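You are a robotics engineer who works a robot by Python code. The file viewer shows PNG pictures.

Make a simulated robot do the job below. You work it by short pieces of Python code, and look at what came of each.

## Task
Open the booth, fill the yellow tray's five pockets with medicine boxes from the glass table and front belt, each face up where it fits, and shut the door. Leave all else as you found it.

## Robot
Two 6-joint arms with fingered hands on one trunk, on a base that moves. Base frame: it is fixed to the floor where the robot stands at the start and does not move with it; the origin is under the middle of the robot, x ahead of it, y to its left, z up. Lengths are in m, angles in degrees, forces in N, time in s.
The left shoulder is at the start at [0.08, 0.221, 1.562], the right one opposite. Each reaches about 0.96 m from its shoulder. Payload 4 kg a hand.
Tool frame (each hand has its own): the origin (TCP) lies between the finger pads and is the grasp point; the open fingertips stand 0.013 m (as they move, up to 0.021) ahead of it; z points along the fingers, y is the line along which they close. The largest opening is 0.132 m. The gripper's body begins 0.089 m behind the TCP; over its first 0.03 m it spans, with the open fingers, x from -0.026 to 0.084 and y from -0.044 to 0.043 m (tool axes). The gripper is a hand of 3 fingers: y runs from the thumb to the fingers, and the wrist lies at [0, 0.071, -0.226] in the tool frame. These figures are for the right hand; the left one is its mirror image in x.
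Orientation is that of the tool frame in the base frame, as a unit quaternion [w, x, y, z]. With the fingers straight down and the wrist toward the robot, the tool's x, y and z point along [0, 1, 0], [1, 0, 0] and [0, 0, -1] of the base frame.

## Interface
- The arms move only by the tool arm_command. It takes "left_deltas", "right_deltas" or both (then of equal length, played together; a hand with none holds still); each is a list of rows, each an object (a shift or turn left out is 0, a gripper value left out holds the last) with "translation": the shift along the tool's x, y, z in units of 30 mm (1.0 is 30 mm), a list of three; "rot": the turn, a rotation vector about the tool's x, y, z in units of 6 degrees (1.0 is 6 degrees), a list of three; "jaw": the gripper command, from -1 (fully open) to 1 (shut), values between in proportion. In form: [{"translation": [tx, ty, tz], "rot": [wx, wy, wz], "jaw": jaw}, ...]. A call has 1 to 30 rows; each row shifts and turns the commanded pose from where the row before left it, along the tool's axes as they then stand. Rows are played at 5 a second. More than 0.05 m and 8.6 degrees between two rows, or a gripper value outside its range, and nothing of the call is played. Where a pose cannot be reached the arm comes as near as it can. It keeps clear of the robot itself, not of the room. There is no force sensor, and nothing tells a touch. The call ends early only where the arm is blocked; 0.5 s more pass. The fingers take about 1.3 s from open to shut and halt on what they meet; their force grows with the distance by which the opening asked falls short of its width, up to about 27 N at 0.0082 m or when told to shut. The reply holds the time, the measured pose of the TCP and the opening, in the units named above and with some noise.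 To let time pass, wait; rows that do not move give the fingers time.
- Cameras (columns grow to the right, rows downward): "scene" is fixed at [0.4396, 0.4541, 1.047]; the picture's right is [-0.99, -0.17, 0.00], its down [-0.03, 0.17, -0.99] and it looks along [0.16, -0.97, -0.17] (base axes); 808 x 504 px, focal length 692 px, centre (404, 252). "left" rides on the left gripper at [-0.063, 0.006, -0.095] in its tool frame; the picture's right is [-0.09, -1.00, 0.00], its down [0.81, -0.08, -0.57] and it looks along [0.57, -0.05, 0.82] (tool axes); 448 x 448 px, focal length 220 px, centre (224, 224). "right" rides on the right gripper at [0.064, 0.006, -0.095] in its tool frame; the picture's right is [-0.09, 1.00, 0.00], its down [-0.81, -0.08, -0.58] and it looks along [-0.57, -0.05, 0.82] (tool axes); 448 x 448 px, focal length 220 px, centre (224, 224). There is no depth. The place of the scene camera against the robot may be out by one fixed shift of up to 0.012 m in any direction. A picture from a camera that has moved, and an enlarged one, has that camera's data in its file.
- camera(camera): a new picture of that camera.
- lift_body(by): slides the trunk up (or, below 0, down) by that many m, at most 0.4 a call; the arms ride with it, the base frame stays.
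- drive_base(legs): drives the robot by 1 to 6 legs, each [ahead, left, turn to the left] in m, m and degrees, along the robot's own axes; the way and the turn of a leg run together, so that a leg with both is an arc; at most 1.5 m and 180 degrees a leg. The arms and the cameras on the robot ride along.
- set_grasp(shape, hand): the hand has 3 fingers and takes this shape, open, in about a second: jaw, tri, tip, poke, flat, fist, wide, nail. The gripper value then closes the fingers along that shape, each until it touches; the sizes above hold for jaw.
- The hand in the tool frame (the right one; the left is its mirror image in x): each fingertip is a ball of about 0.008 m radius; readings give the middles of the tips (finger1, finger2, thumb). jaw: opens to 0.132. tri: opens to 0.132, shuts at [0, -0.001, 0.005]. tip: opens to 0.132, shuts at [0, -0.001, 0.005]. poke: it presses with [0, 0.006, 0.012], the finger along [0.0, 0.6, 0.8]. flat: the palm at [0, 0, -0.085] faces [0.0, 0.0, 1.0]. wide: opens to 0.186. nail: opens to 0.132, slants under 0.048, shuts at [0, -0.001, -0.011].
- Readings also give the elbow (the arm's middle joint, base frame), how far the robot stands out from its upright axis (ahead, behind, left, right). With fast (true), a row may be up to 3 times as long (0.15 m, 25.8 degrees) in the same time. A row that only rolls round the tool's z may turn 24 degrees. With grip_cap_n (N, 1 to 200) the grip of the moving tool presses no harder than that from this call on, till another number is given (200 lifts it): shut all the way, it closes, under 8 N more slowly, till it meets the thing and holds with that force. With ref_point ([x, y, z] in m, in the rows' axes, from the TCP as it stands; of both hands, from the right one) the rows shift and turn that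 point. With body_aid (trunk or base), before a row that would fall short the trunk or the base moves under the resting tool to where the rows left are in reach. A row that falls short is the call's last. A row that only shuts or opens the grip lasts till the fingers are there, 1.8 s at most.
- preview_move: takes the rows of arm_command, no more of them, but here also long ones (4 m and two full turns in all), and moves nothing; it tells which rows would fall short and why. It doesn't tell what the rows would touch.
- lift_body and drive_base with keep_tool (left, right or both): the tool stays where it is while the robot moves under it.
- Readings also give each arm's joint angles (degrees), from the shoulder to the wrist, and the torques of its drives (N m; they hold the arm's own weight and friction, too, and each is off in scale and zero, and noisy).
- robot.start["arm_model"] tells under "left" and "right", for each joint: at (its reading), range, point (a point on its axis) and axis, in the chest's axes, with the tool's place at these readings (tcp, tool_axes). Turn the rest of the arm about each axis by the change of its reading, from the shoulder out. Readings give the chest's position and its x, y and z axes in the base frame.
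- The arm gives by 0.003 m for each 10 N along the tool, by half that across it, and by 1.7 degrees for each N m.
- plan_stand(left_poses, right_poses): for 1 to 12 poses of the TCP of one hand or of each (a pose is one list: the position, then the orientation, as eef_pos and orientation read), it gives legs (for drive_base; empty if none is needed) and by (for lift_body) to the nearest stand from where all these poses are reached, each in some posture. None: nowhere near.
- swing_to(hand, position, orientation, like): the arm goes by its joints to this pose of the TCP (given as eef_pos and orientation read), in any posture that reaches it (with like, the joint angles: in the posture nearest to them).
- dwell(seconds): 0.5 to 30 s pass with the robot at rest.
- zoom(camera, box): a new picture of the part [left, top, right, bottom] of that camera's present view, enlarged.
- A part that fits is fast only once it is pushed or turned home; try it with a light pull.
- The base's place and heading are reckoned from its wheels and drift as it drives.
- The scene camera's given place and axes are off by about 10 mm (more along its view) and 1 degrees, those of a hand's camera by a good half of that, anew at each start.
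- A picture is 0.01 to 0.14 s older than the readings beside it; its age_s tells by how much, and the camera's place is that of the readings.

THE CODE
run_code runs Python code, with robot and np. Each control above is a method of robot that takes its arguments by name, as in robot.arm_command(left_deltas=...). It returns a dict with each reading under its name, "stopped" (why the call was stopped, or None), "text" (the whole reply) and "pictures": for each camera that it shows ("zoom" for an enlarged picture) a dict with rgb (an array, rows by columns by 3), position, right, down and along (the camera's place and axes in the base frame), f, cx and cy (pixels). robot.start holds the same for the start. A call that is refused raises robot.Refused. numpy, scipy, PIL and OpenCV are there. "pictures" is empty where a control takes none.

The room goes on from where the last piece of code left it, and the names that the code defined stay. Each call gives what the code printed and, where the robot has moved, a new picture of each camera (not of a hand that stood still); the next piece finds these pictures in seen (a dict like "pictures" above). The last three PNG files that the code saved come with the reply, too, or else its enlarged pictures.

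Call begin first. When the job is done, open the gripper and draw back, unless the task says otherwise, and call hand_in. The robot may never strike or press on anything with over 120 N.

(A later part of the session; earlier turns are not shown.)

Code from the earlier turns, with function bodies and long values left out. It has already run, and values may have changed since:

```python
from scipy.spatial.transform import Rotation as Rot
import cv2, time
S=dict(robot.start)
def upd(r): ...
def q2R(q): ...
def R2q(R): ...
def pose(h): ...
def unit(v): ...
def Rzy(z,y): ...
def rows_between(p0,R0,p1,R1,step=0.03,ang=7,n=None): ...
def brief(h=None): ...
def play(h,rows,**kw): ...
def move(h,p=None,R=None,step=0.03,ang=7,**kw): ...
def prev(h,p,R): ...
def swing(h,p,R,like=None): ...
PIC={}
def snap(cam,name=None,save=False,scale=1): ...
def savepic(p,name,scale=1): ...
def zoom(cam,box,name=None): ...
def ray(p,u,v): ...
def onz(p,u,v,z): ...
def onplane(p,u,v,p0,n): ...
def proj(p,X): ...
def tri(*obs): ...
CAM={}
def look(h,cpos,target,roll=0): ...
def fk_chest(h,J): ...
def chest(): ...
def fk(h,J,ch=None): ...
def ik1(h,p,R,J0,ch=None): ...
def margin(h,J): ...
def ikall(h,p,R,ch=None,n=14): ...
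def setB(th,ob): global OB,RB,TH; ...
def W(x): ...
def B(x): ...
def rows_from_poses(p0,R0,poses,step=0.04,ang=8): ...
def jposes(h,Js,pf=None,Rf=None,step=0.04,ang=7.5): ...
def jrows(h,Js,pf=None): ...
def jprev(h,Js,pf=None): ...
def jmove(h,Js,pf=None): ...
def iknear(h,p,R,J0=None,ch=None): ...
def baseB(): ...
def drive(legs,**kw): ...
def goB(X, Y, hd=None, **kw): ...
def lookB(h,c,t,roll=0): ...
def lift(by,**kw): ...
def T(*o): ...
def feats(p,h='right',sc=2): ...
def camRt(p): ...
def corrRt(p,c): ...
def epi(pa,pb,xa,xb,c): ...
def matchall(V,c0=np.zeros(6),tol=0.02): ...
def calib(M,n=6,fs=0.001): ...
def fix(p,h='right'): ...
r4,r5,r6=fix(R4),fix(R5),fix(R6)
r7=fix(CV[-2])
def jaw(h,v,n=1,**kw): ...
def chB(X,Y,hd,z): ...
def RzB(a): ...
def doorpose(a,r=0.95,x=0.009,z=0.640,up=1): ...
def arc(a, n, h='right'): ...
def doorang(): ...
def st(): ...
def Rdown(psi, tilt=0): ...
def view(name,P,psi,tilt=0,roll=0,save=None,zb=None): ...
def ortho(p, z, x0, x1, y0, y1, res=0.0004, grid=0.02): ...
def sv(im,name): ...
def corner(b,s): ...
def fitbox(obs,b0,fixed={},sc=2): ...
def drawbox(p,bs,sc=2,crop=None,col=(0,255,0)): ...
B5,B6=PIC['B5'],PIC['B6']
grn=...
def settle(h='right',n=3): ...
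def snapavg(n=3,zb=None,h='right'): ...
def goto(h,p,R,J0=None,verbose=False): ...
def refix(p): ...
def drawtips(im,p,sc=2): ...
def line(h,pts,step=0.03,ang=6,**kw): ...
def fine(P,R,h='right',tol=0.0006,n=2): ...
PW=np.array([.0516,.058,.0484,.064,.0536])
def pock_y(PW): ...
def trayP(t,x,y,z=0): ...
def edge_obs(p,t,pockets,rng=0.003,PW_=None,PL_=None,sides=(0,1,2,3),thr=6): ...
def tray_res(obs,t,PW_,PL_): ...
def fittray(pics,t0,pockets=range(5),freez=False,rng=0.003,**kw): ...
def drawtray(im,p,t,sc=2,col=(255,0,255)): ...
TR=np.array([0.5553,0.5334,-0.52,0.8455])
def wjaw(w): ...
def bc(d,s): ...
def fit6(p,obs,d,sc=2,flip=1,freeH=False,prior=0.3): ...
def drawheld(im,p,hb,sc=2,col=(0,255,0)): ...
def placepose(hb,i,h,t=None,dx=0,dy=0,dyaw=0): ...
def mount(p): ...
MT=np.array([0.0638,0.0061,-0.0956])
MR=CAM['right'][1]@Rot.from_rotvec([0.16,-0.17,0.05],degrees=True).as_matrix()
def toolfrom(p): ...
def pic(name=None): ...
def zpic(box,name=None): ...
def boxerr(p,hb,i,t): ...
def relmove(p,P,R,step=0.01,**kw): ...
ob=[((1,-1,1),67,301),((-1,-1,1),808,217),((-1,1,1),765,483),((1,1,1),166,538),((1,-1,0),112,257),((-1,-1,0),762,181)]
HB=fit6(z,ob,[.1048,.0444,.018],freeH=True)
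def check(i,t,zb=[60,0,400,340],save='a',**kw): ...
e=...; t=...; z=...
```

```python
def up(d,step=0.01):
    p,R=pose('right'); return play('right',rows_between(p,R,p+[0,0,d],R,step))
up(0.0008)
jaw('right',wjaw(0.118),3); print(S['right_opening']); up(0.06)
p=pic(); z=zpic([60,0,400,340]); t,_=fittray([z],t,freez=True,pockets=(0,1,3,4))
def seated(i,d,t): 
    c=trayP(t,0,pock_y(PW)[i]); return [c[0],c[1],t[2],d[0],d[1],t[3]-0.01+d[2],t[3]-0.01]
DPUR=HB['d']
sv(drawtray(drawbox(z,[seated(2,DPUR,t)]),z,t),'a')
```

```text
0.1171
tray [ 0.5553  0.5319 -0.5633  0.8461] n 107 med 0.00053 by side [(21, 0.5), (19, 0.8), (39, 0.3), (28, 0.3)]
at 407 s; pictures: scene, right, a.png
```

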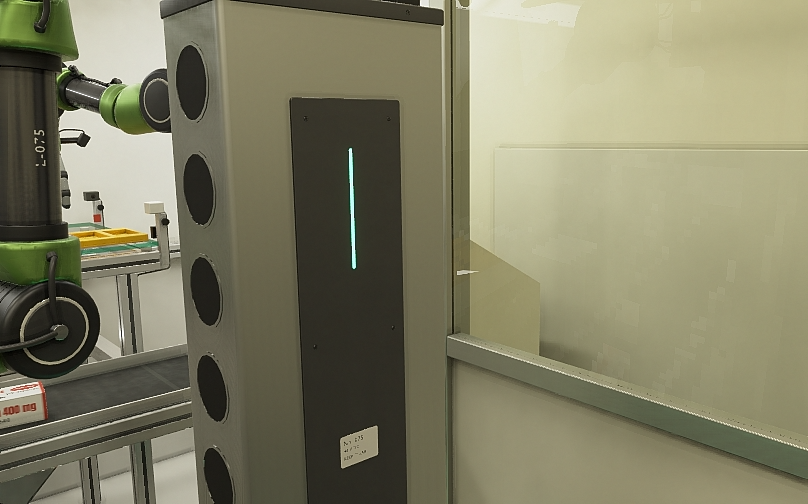

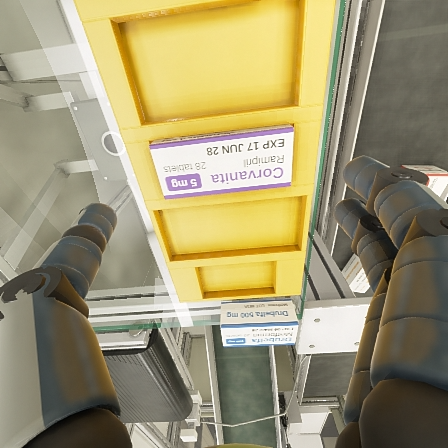

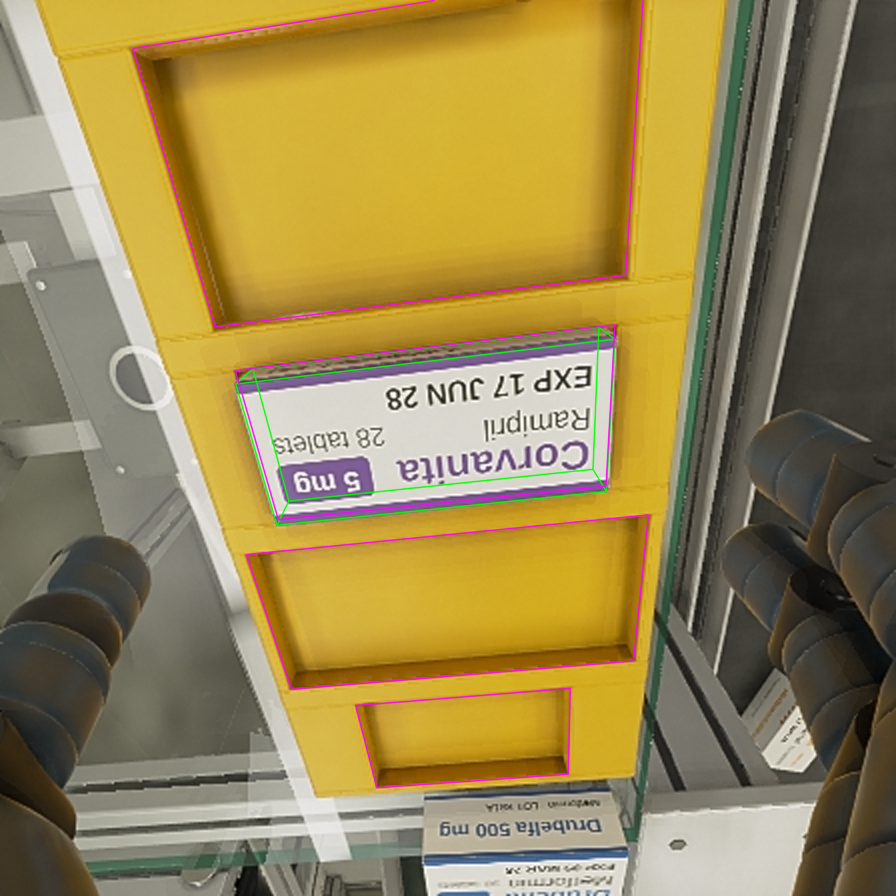

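```python
TR=np.array([0.555,0.5325,-0.53,0.8457])
r4,r7,r6=refix(r4),refix(r7),refix(r6)
g,_=T((r4,693,519),(r7,594,473)); off=np.array([grn[0],grn[1],g[2]])-g; print('off',off)
for nm,o in dict(posttop=((r4,689,441),(r7,606,389)),hoodback=((r4,697,430),(r7,615,386)),hoodlow=((r4,697,446),(r7,612,403)),card=((r4,695,292),(r7,659,218))).items():
    X,e=T(*o); print(nm,X+off,e)
ok=line('right',[([0.52,0.52,0.95],Rdown(178)),([0.37,0.47,0.95],Rdown(175)),([0.29,0.40,0.86],Rdown(160)),([0.23,0.20,0.79],Rdown(125)),([0.20,0.12,0.76],Rdown(100))])
p=pic('G1'); sv(drawbox(p,[grn]),'a'); brief('right')
```

```text
off [ 0.0024 -0.0349  0.    ]
posttop [ 0.3316 -0.0699  0.8282] [0.0028 0.0028]
hoodback [ 0.3692 -0.1512  0.8293] [0.0005 0.0005]
hoodlow [ 0.3521 -0.1329  0.7873] [0.0014 0.0014]
card [ 0.3456 -0.1066  1.2305] [0.0002 0.0002]
right pos [0.8403, -0.8955, 0.7592] q [-0.002, 0.256, 0.967, 0.003] open 0.1172 J [14.3, 1.9, 0.0, 117.0, -36.0, -98.1, -126.7] elb [0.6901, -0.5778, 0.8522]
t 414.4 base [0.7429, -0.3165, -40.4] chest [0.7441, -0.3162, 1.2284] stopped None
at 414 s; pictures: scene, right, a.png
```

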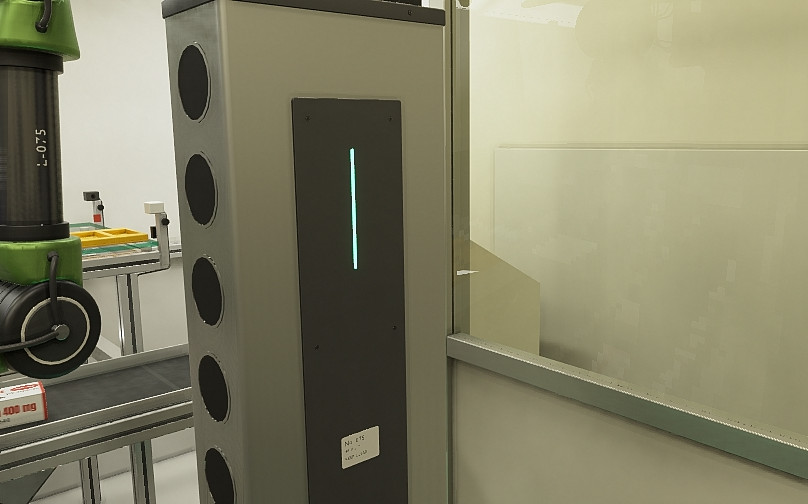

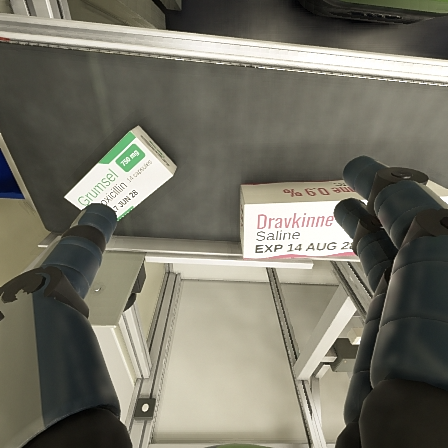

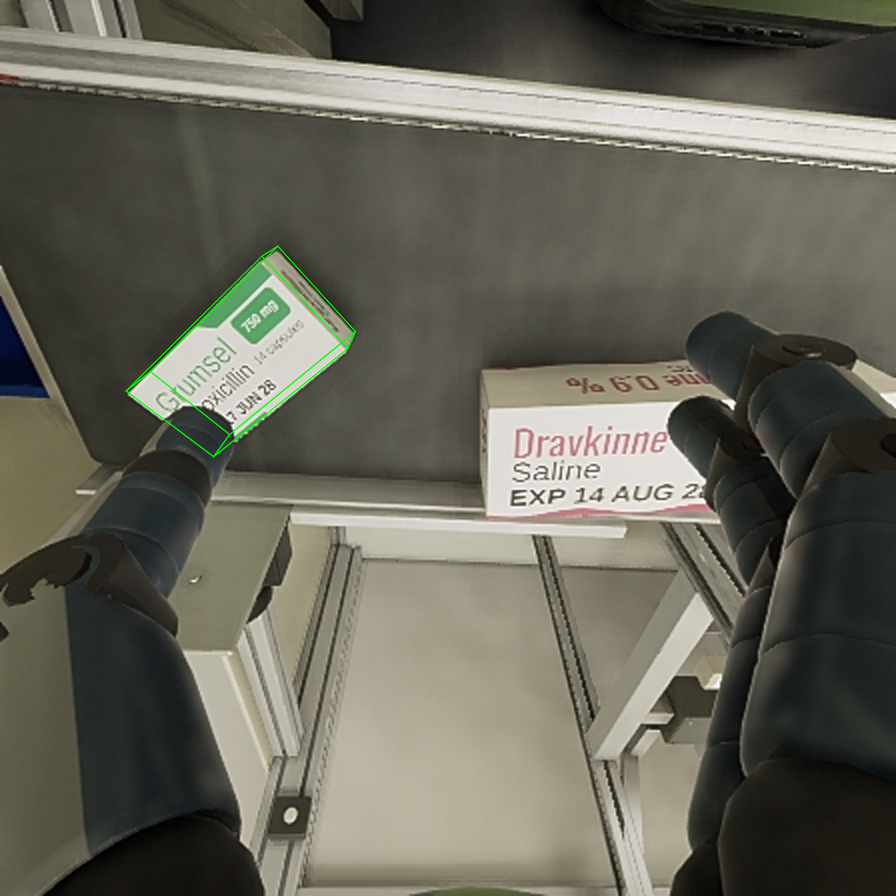

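```python
b6=refix(B6); print('post top',B(onz(b6,262/2,878/2,0.828)),B(onz(b6,298/2,882/2,0.828)))
print('post base',[B(onz(b6,u/2,v/2,0.655)) for u,v in((338,563),(358,569))])
jaw('right',wjaw(0.124),2)
ok=line('right',[([0.225,0.04,0.74],Rdown(128)),([0.232,0.025,0.71],Rdown(131))])
p=pic('G2'); z=zpic([80,20,380,320],'G2z'); sv(drawbox(z,[grn]),'a'); brief('right')
```

```text
post top [ 0.3636 -0.1126  0.828 ] [ 0.3815 -0.0994  0.828 ]
post base [array([ 0.3016, -0.0569,  0.655 ]), array([ 0.3152, -0.0463,  0.655 ])]
right pos [0.807, -0.9865, 0.7114] q [0.0, -0.008, 1.0, 0.0] open 0.1238 J [29.1, 4.9, 0.0, 105.0, -13.3, -71.9, -160.3] elb [0.6863, -0.6028, 0.858]
t 417.5 base [0.7429, -0.3165, -40.4] chest [0.744, -0.3164, 1.2284] stopped None
at 417 s; pictures: scene, right, a.png
```

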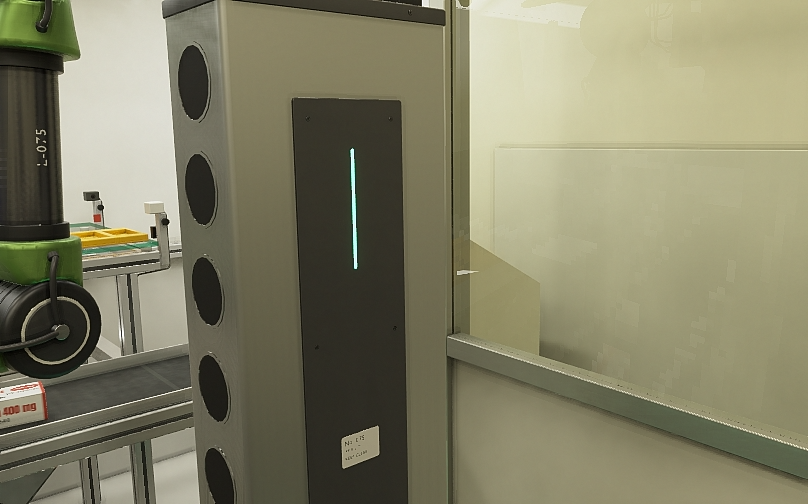

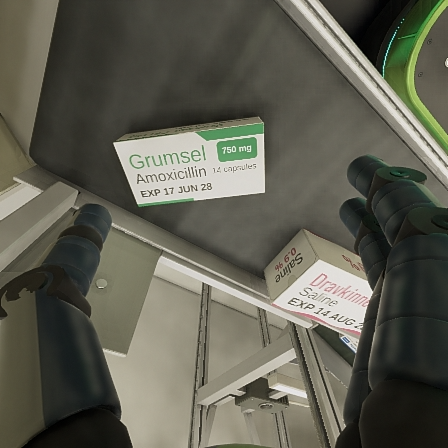

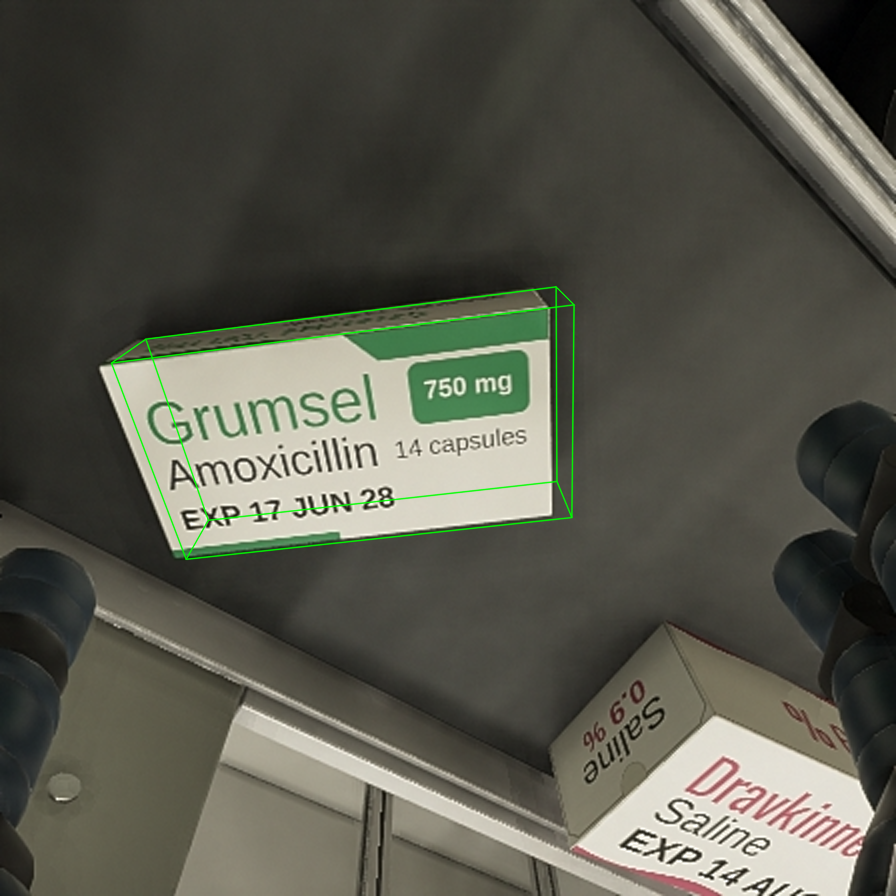

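```python
Gz,G1,G2=PIC['G2z'],PIC['G1'],PIC['G2']
o=[(Gz,(1,-1,1),100,366),(Gz,(-1,-1,1),549,308),(Gz,(-1,1,1),552,515),(Gz,(1,1,1),176,558),(Gz,(1,-1,0),141,340),(Gz,(-1,-1,0),534,289)]
b5=refix(B5)
o2=[(b5,(-1,-1,1),131,155),(b5,(-1,1,1),203,248),(b5,(1,1,1),84,325),(b5,(1,-1,1),9,250),(b5,(-1,-1,0),154,154),(b5,(-1,1,0),217,240),
 (b6,(-1,-1,1),362,402),(b6,(-1,1,1),440,429),(b6,(1,1,1),389,535),(b6,(1,-1,1),323,517),(b6,(-1,-1,0),367,386),(b6,(-1,1,0),439,411)]
fitbox(o+o2,grn); fitbox(o,grn,{6:0.62}); grn=fitbox(o,grn,{3:0.109})
z=zpic([0,150,110,260]); savepic(z,'a',2); PIC['G3z']=z
im=drawbox(b6,[])[500:660,290:450]; sv(cv2.resize(im,None,fx=5,fy=5,interpolation=cv2.INTER_CUBIC),'b')
```

```text
c 0.2470 0.0104 yaw -48.6 L 0.1096 W 0.0545 zt 0.6421 zb 0.6152 H 0.0269 rms px 2.33
c 0.2458 0.0099 yaw -48.6 L 0.1064 W 0.0529 zt 0.6468 zb 0.6200 H 0.0268 rms px 0.63
c 0.2473 0.0103 yaw -48.6 L 0.1090 W 0.0542 zt 0.6428 zb 0.6154 H 0.0274 rms px 0.63
at 417 s; pictures: a.png, b.png
```

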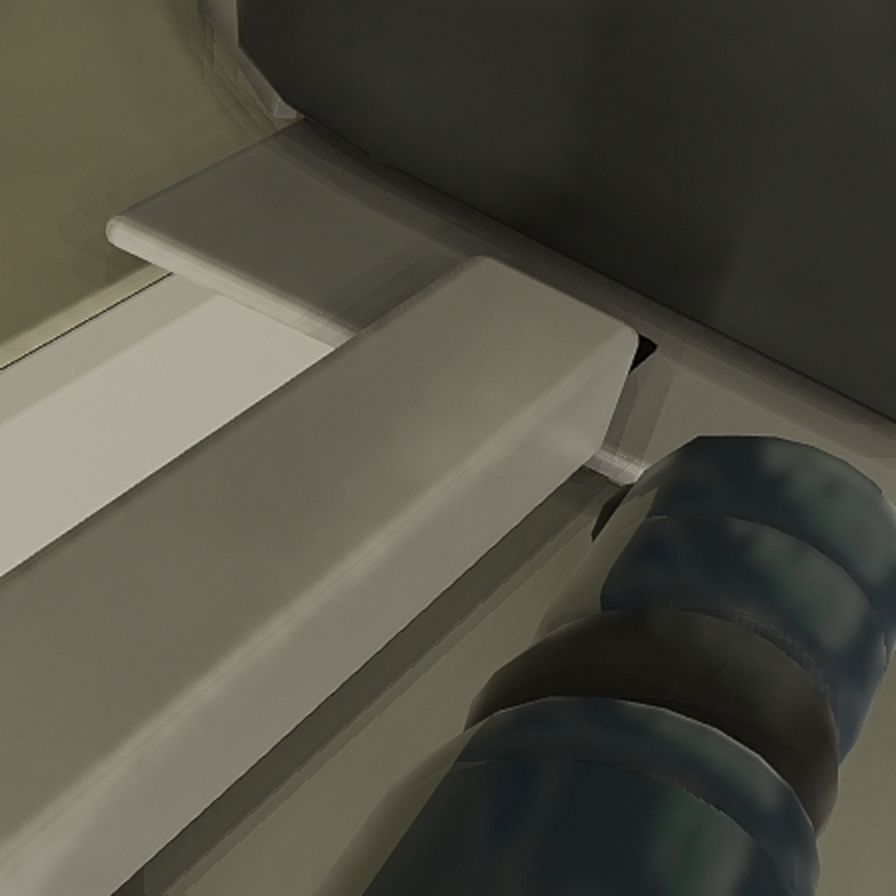

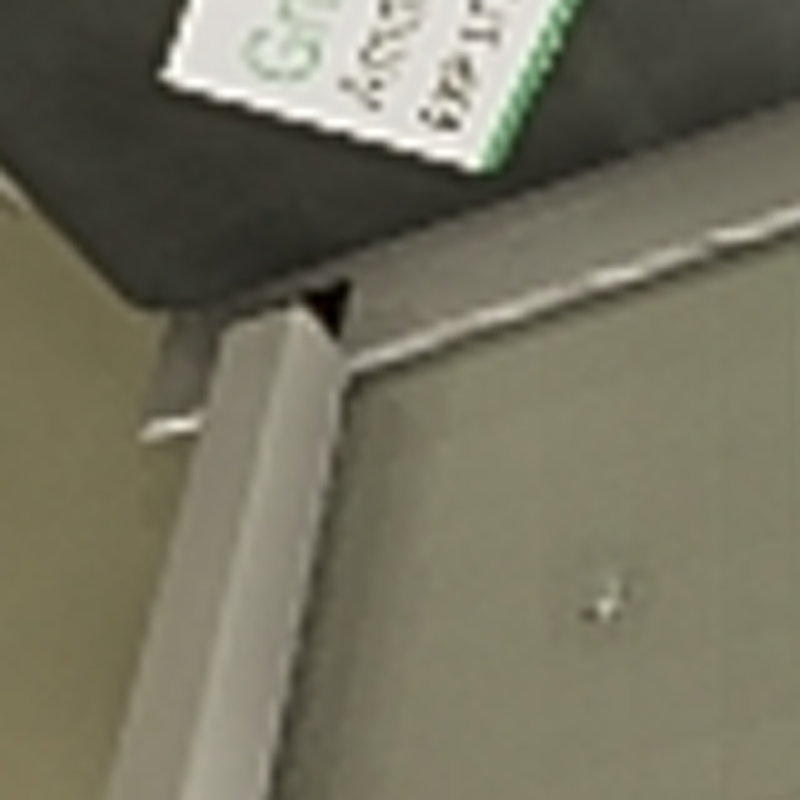

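```python
pc,e=T((PIC['G3z'],637,335),(b6,349.4,560)); print(pc,e)
grn=fitbox(o,grn,{6:0.619})
print('post corner in box axes',RzB(-grn[2])@(pc-np.array([grn[0],grn[1],0])))
Rg=Rdown(180+grn[2]); ax=RzB(grn[2])@np.array([1,0,0])
Pg=np.array([grn[0],grn[1],0.644])-ax*0.002
p=pic(); relmove(p,Pg+[0,0,0.03],Rg)
p=pic('G4'); sv(drawtips(drawbox(p,[grn]),p),'a'); print(B(p['tool'][0]),S['right_opening'])
```

```text
[ 0.321  -0.0615  0.6366] [0.0013 0.0013]
c 0.2461 0.0100 yaw -48.6 L 0.1069 W 0.0532 zt 0.6459 zb 0.6190 H 0.0269 rms px 0.63
post corner in box axes [0.1031 0.0089 0.6366]
[0.2442 0.0118 0.6736] 0.1238
at 420 s; pictures: scene, right, a.png
```

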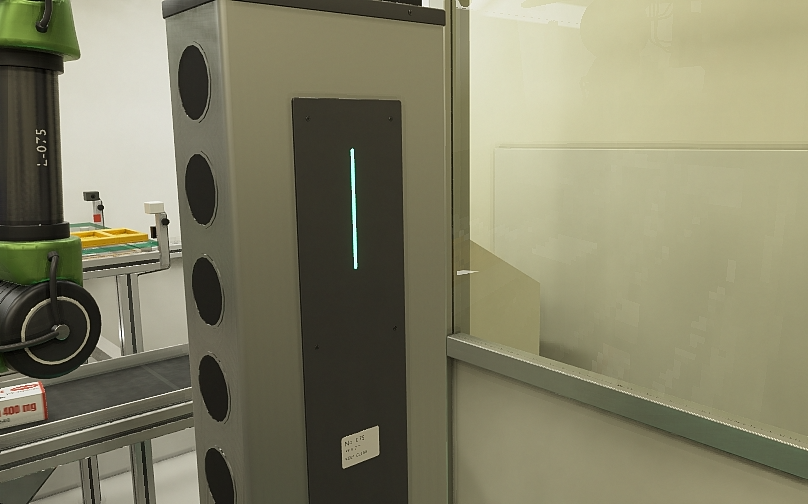

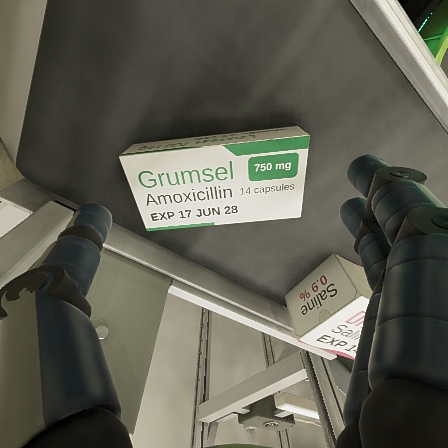

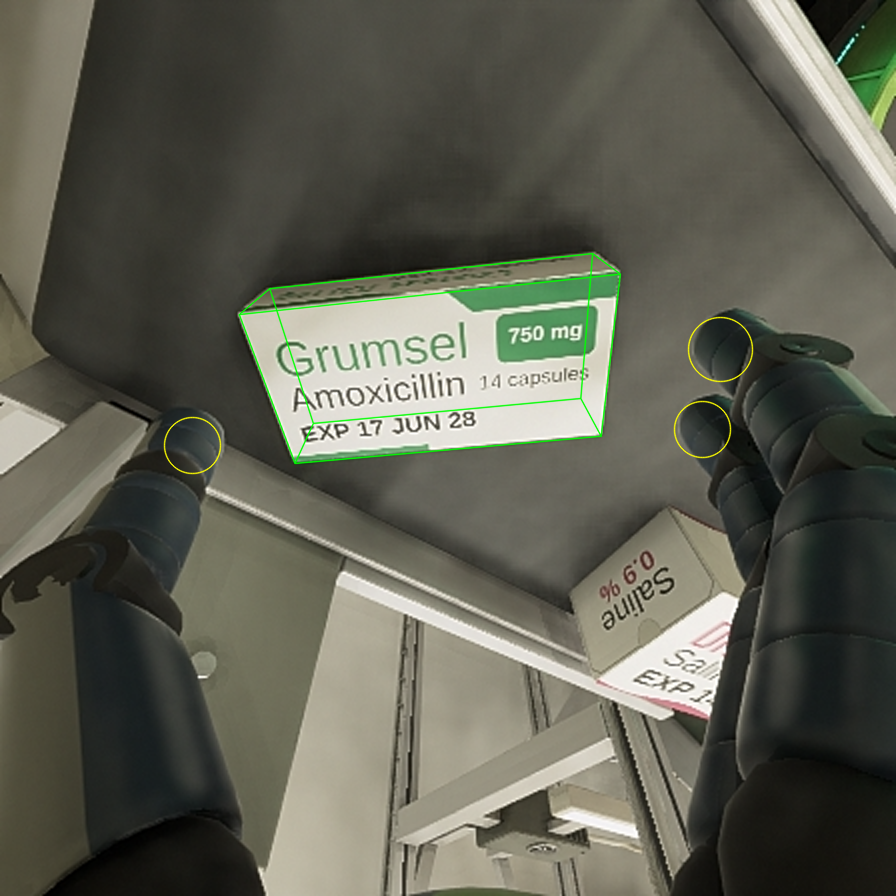

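```python
relmove(p,np.array([grn[0],grn[1],0.6435]),Rg)
p=pic('G5'); print(B(p['tool'][0]))
jaw('right',1,3,grip_cap_n=8); print(S['right_opening'],S['right_fingertips'])
up(0.02); p=pic(); relmove(p,B(p['tool'][0])-ax*0.03+[0,0,0.04],Rg); print(S['right_opening'])
p=pic('G6'); z=zpic([90,90,360,360],'G6z'); savepic(z,'a',2)
```

```text
[0.2466 0.0077 0.6436]
0.1055 [[0.0121, 0.0624, 0.0059], [-0.0115, 0.0621, 0.006], [-0.0006, -0.0599, 0.0044]]
0.1053
at 427 s; pictures: scene, right, a.png
```

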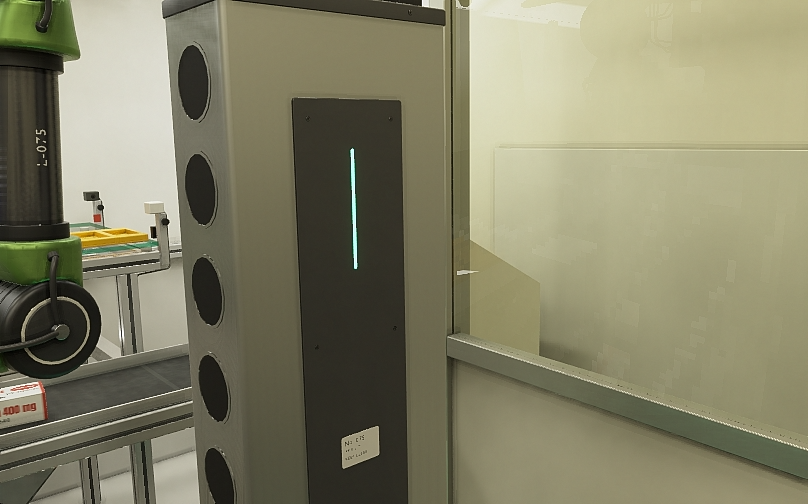

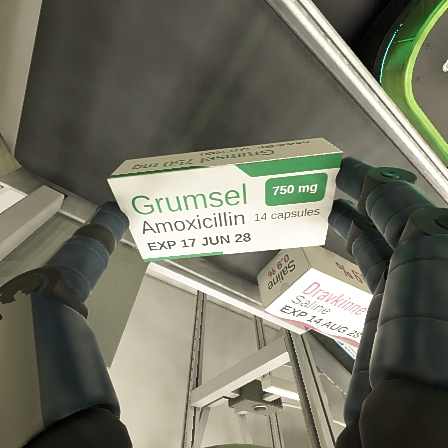

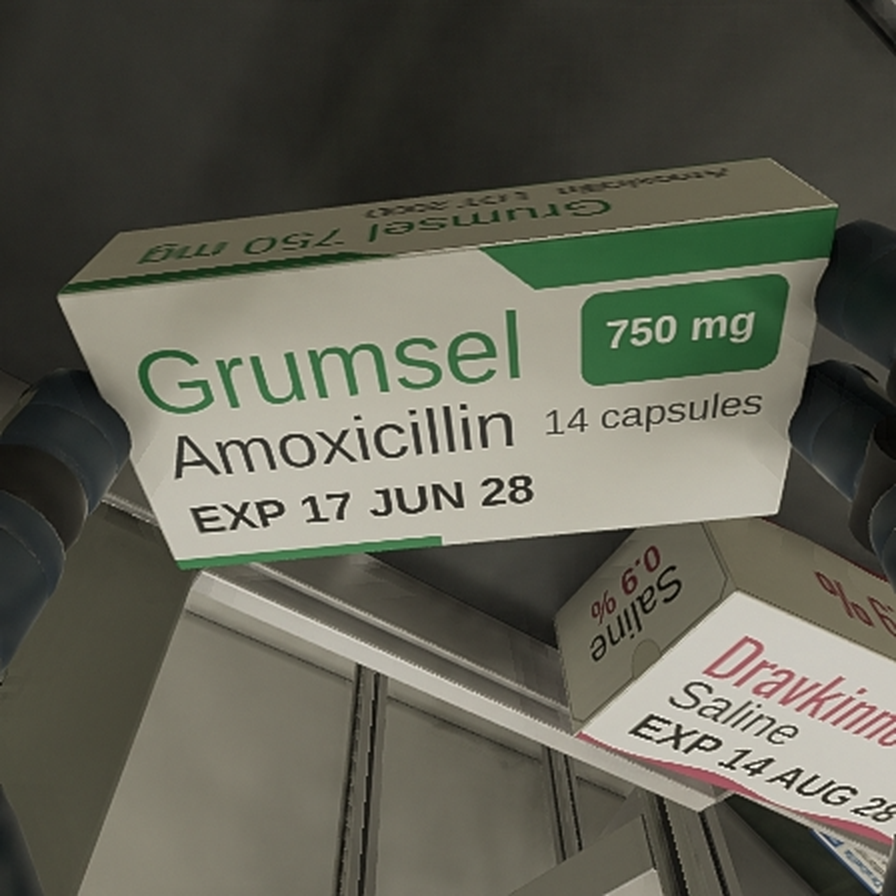

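```python
ob=[((1,-1,1),57,296),((-1,-1,1),839,207),((-1,1,1),779,513),((1,1,1),181,569),((1,-1,0),118,234),((-1,-1,0),769,158)]
HB=fit6(PIC['G6z'],ob,[.109,.0542,.027],freeH=True)
P,R=placepose(HB,1,0.03); P2,_=placepose(HB,1,0.08); print(P)
ok=line('right',[([0.225,0.05,0.76],Rdown(130)),([0.23,0.20,0.79],Rdown(138)),([0.28,0.40,0.86],Rdown(162)),([0.36,0.46,0.96],Rdown(177)),(P2,R),(P,R)])
print(ok,S['right_opening']); z,t,e=check(1,TR,pockets=(0,1,3,4))
```

```text
bottom centre from TCP (L,W,up) mm [ -2.4   2.  -26.2] rot deg [-0.43  0.04  0.36] dims [0.109  0.0542 0.0254] rms 0.81
[0.5567 0.4611 0.9019]
True 0.1056
tray [ 0.5556  0.534  -0.5673  0.8464] n 96 med 0.00027 by side [(21, 0.2), (21, 0.3), (30, 0.2), (24, 0.1)]
box vs pocket mm [-0.7 -2.  27.8] deg [ 0.23  0.03 -0.02]
at 435 s; pictures: scene, right, a.png
```

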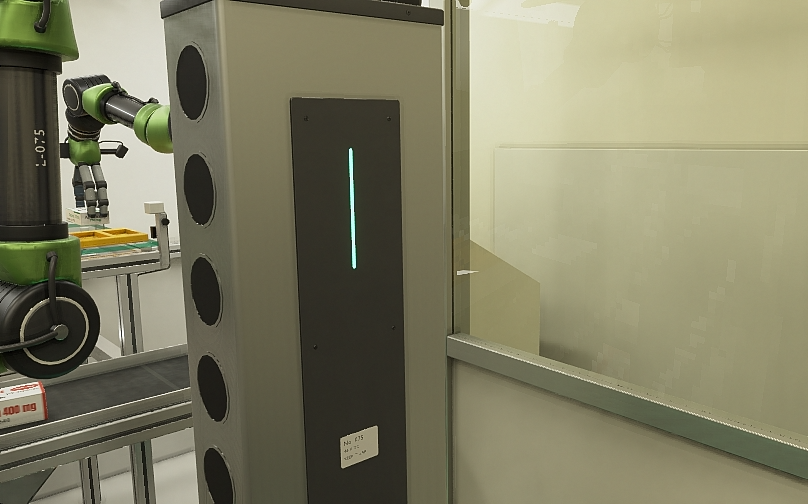

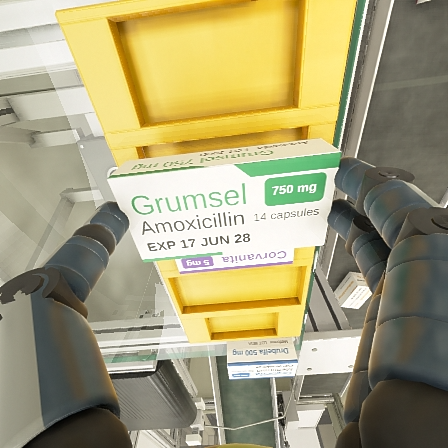

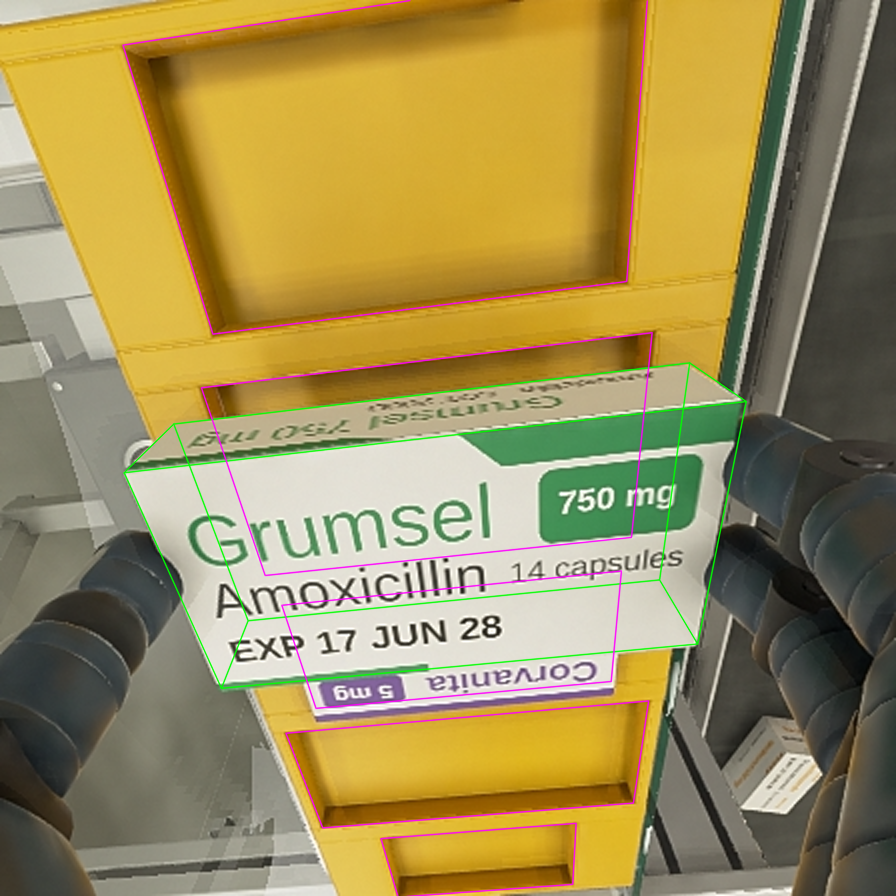

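```python
def insert(i,z,t,depth,pk,tol=0.001):
    relmove(z,*placepose(HB,i,0.008,t)); z,t,e=check(i,t,pockets=pk)
    for k in range(4):
        relmove(z,*placepose(HB,i,0.003,t),step=0.005); z,t,e=check(i,t,pockets=pk)
        if max(abs(e[0]),abs(e[1]))<tol: break
    else: print('not aligned'); return z,t,False
    relmove(z,*placepose(HB,i,-0.002,t),step=0.003); z,t,e=check(i,t,save='b',pockets=pk); print(S['right_joint torques'],S['right_opening'])
    relmove(z,*placepose(HB,i,-depth,t),step=0.003); z,t,e=check(i,t,save='c',pockets=pk); print(S['right_joint torques'],S['right_opening'])
    return z,t,True
z,t,ok=insert(1,z,t,0.0075,(0,1,3,4))
```

```text
tray [ 0.5551  0.5334 -0.5348  0.8461] n 72 med 0.00025 by side [(14, 0.3), (14, 0.3), (26, 0.1), (18, -0.0)]
box vs pocket mm [1.  0.5 7.8] deg [-0.25  0.44 -0.  ]
tray [ 0.5552  0.5325 -0.5025  0.8464] n 67 med 0.00029 by side [(14, 0.5), (13, 0.5), (26, 0.0), (14, -0.0)]
box vs pocket mm [ 0.1 -0.1  2.9] deg [-0.01 -0.29 -0.08]
tray [ 0.5558  0.5336 -0.591   0.8449] n 43 med 0.00012 by side [(14, -0.0), (12, 0.0), (13, 0.1), (4, 0.3)]
box vs pocket mm [ 1.1  0.3 -2.7] deg [ 0.01 -0.35  0.01]
[0.01, 17.68, -0.1, 6.05, -0.17, 0.38, -0.04] 0.1055
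tray [ 0.5555  0.5328 -0.5629  0.8465] n 40 med 0.00014 by side [(12, -0.1), (11, 0.0), (13, 0.1), (4, 0.3)]
box vs pocket mm [-1.  -0.3 -7.5] deg [-0.19  0.28  0.02]
[-0.39, 17.81, -0.21, 6.01, -0.14, 0.41, -0.07] 0.1055
at 440 s; pictures: scene, right, a.png, b.png, c.png
```

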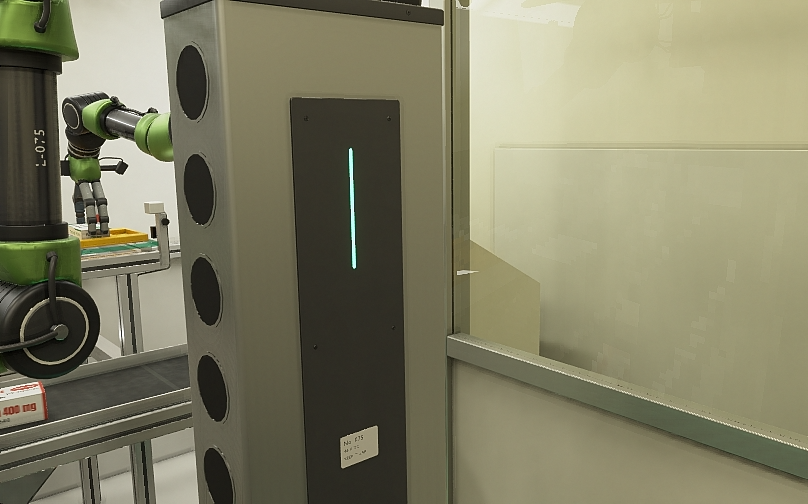

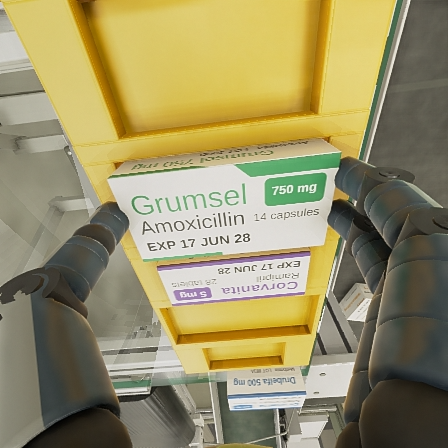

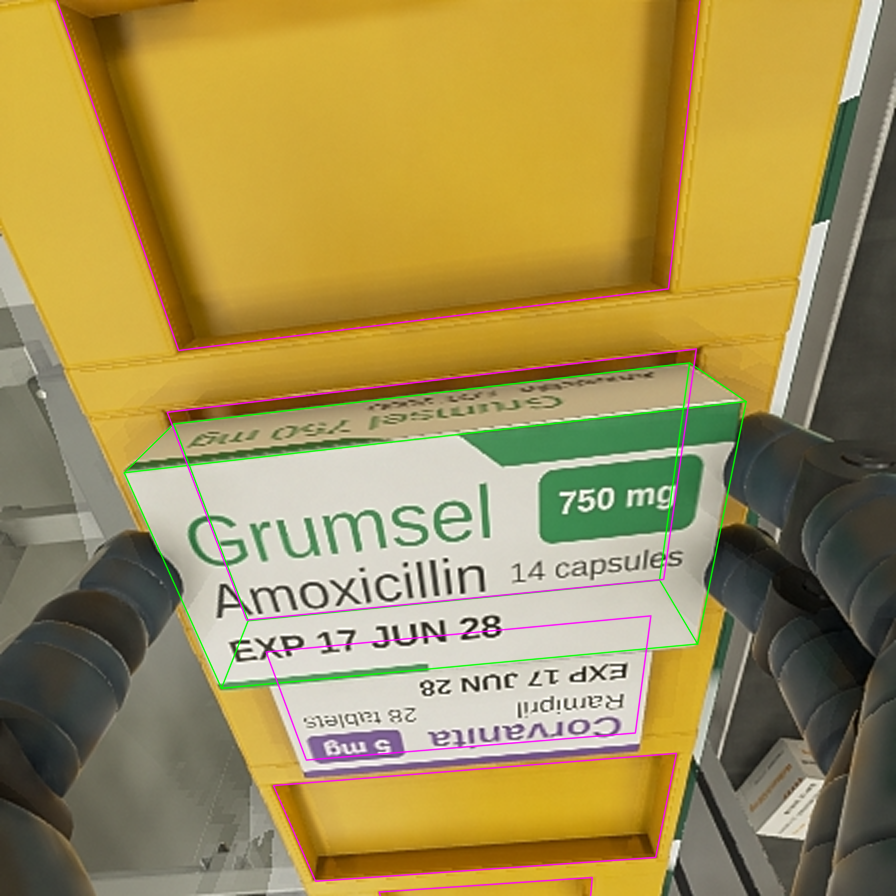

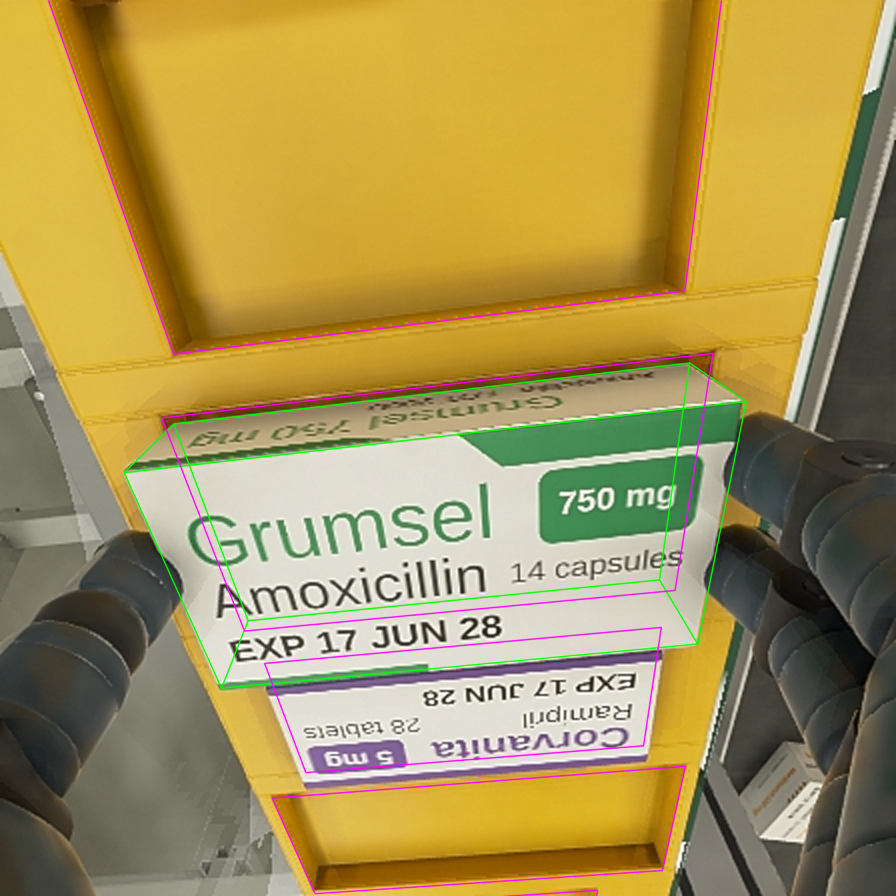

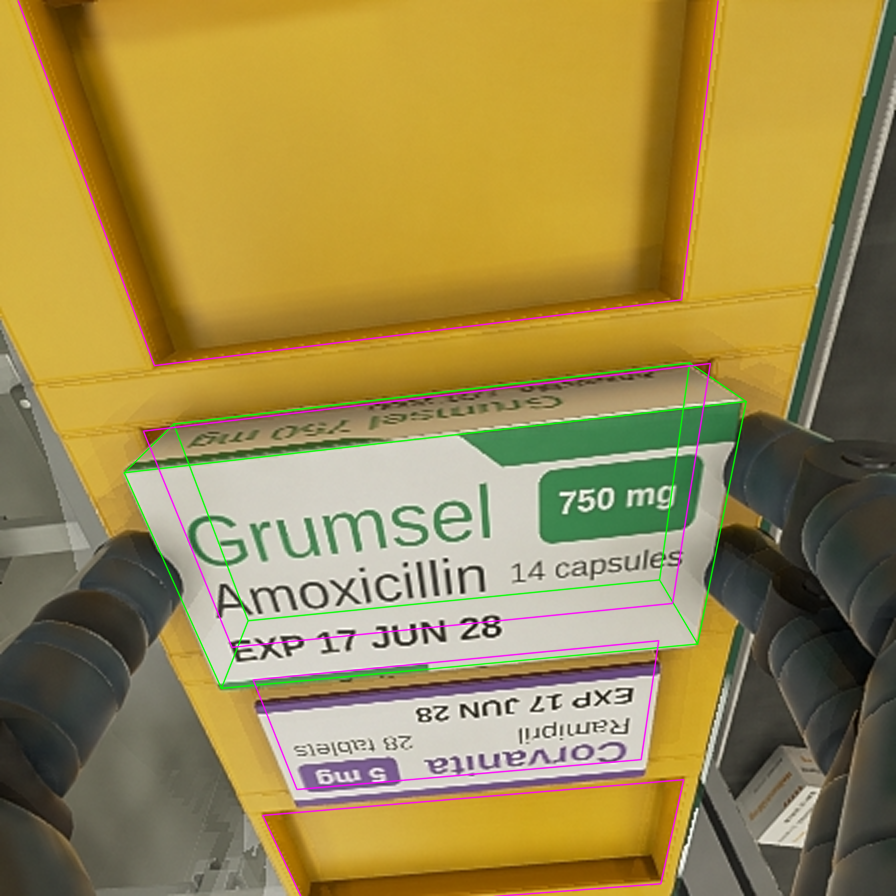

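```python
DGRN=HB['d']
jaw('right',wjaw(0.122),3); print(S['right_opening']); up(0.07)
p=pic(); z=zpic([60,0,400,340]); t,_=fittray([z],t,freez=True,pockets=(0,3,4))
sv(drawtray(drawbox(z,[seated(2,DPUR,t),seated(1,DGRN,t)]),z,t),'a')
line('right',[([0.52,0.42,1.0],Rdown(170))]); p=pic('S1'); savepic(p,'b',2)
line('right',[([0.46,0.36,1.0],Rdown(160))]); p=pic('S2'); savepic(p,'c',2)
```

```text
0.1214
tray [ 0.5556  0.5325 -0.4592  0.8454] n 65 med 0.00012 by side [(21, -0.1), (20, -0.1), (13, 0.1), (11, 0.1)]
at 447 s; pictures: scene, right, a.png, b.png, c.png
```

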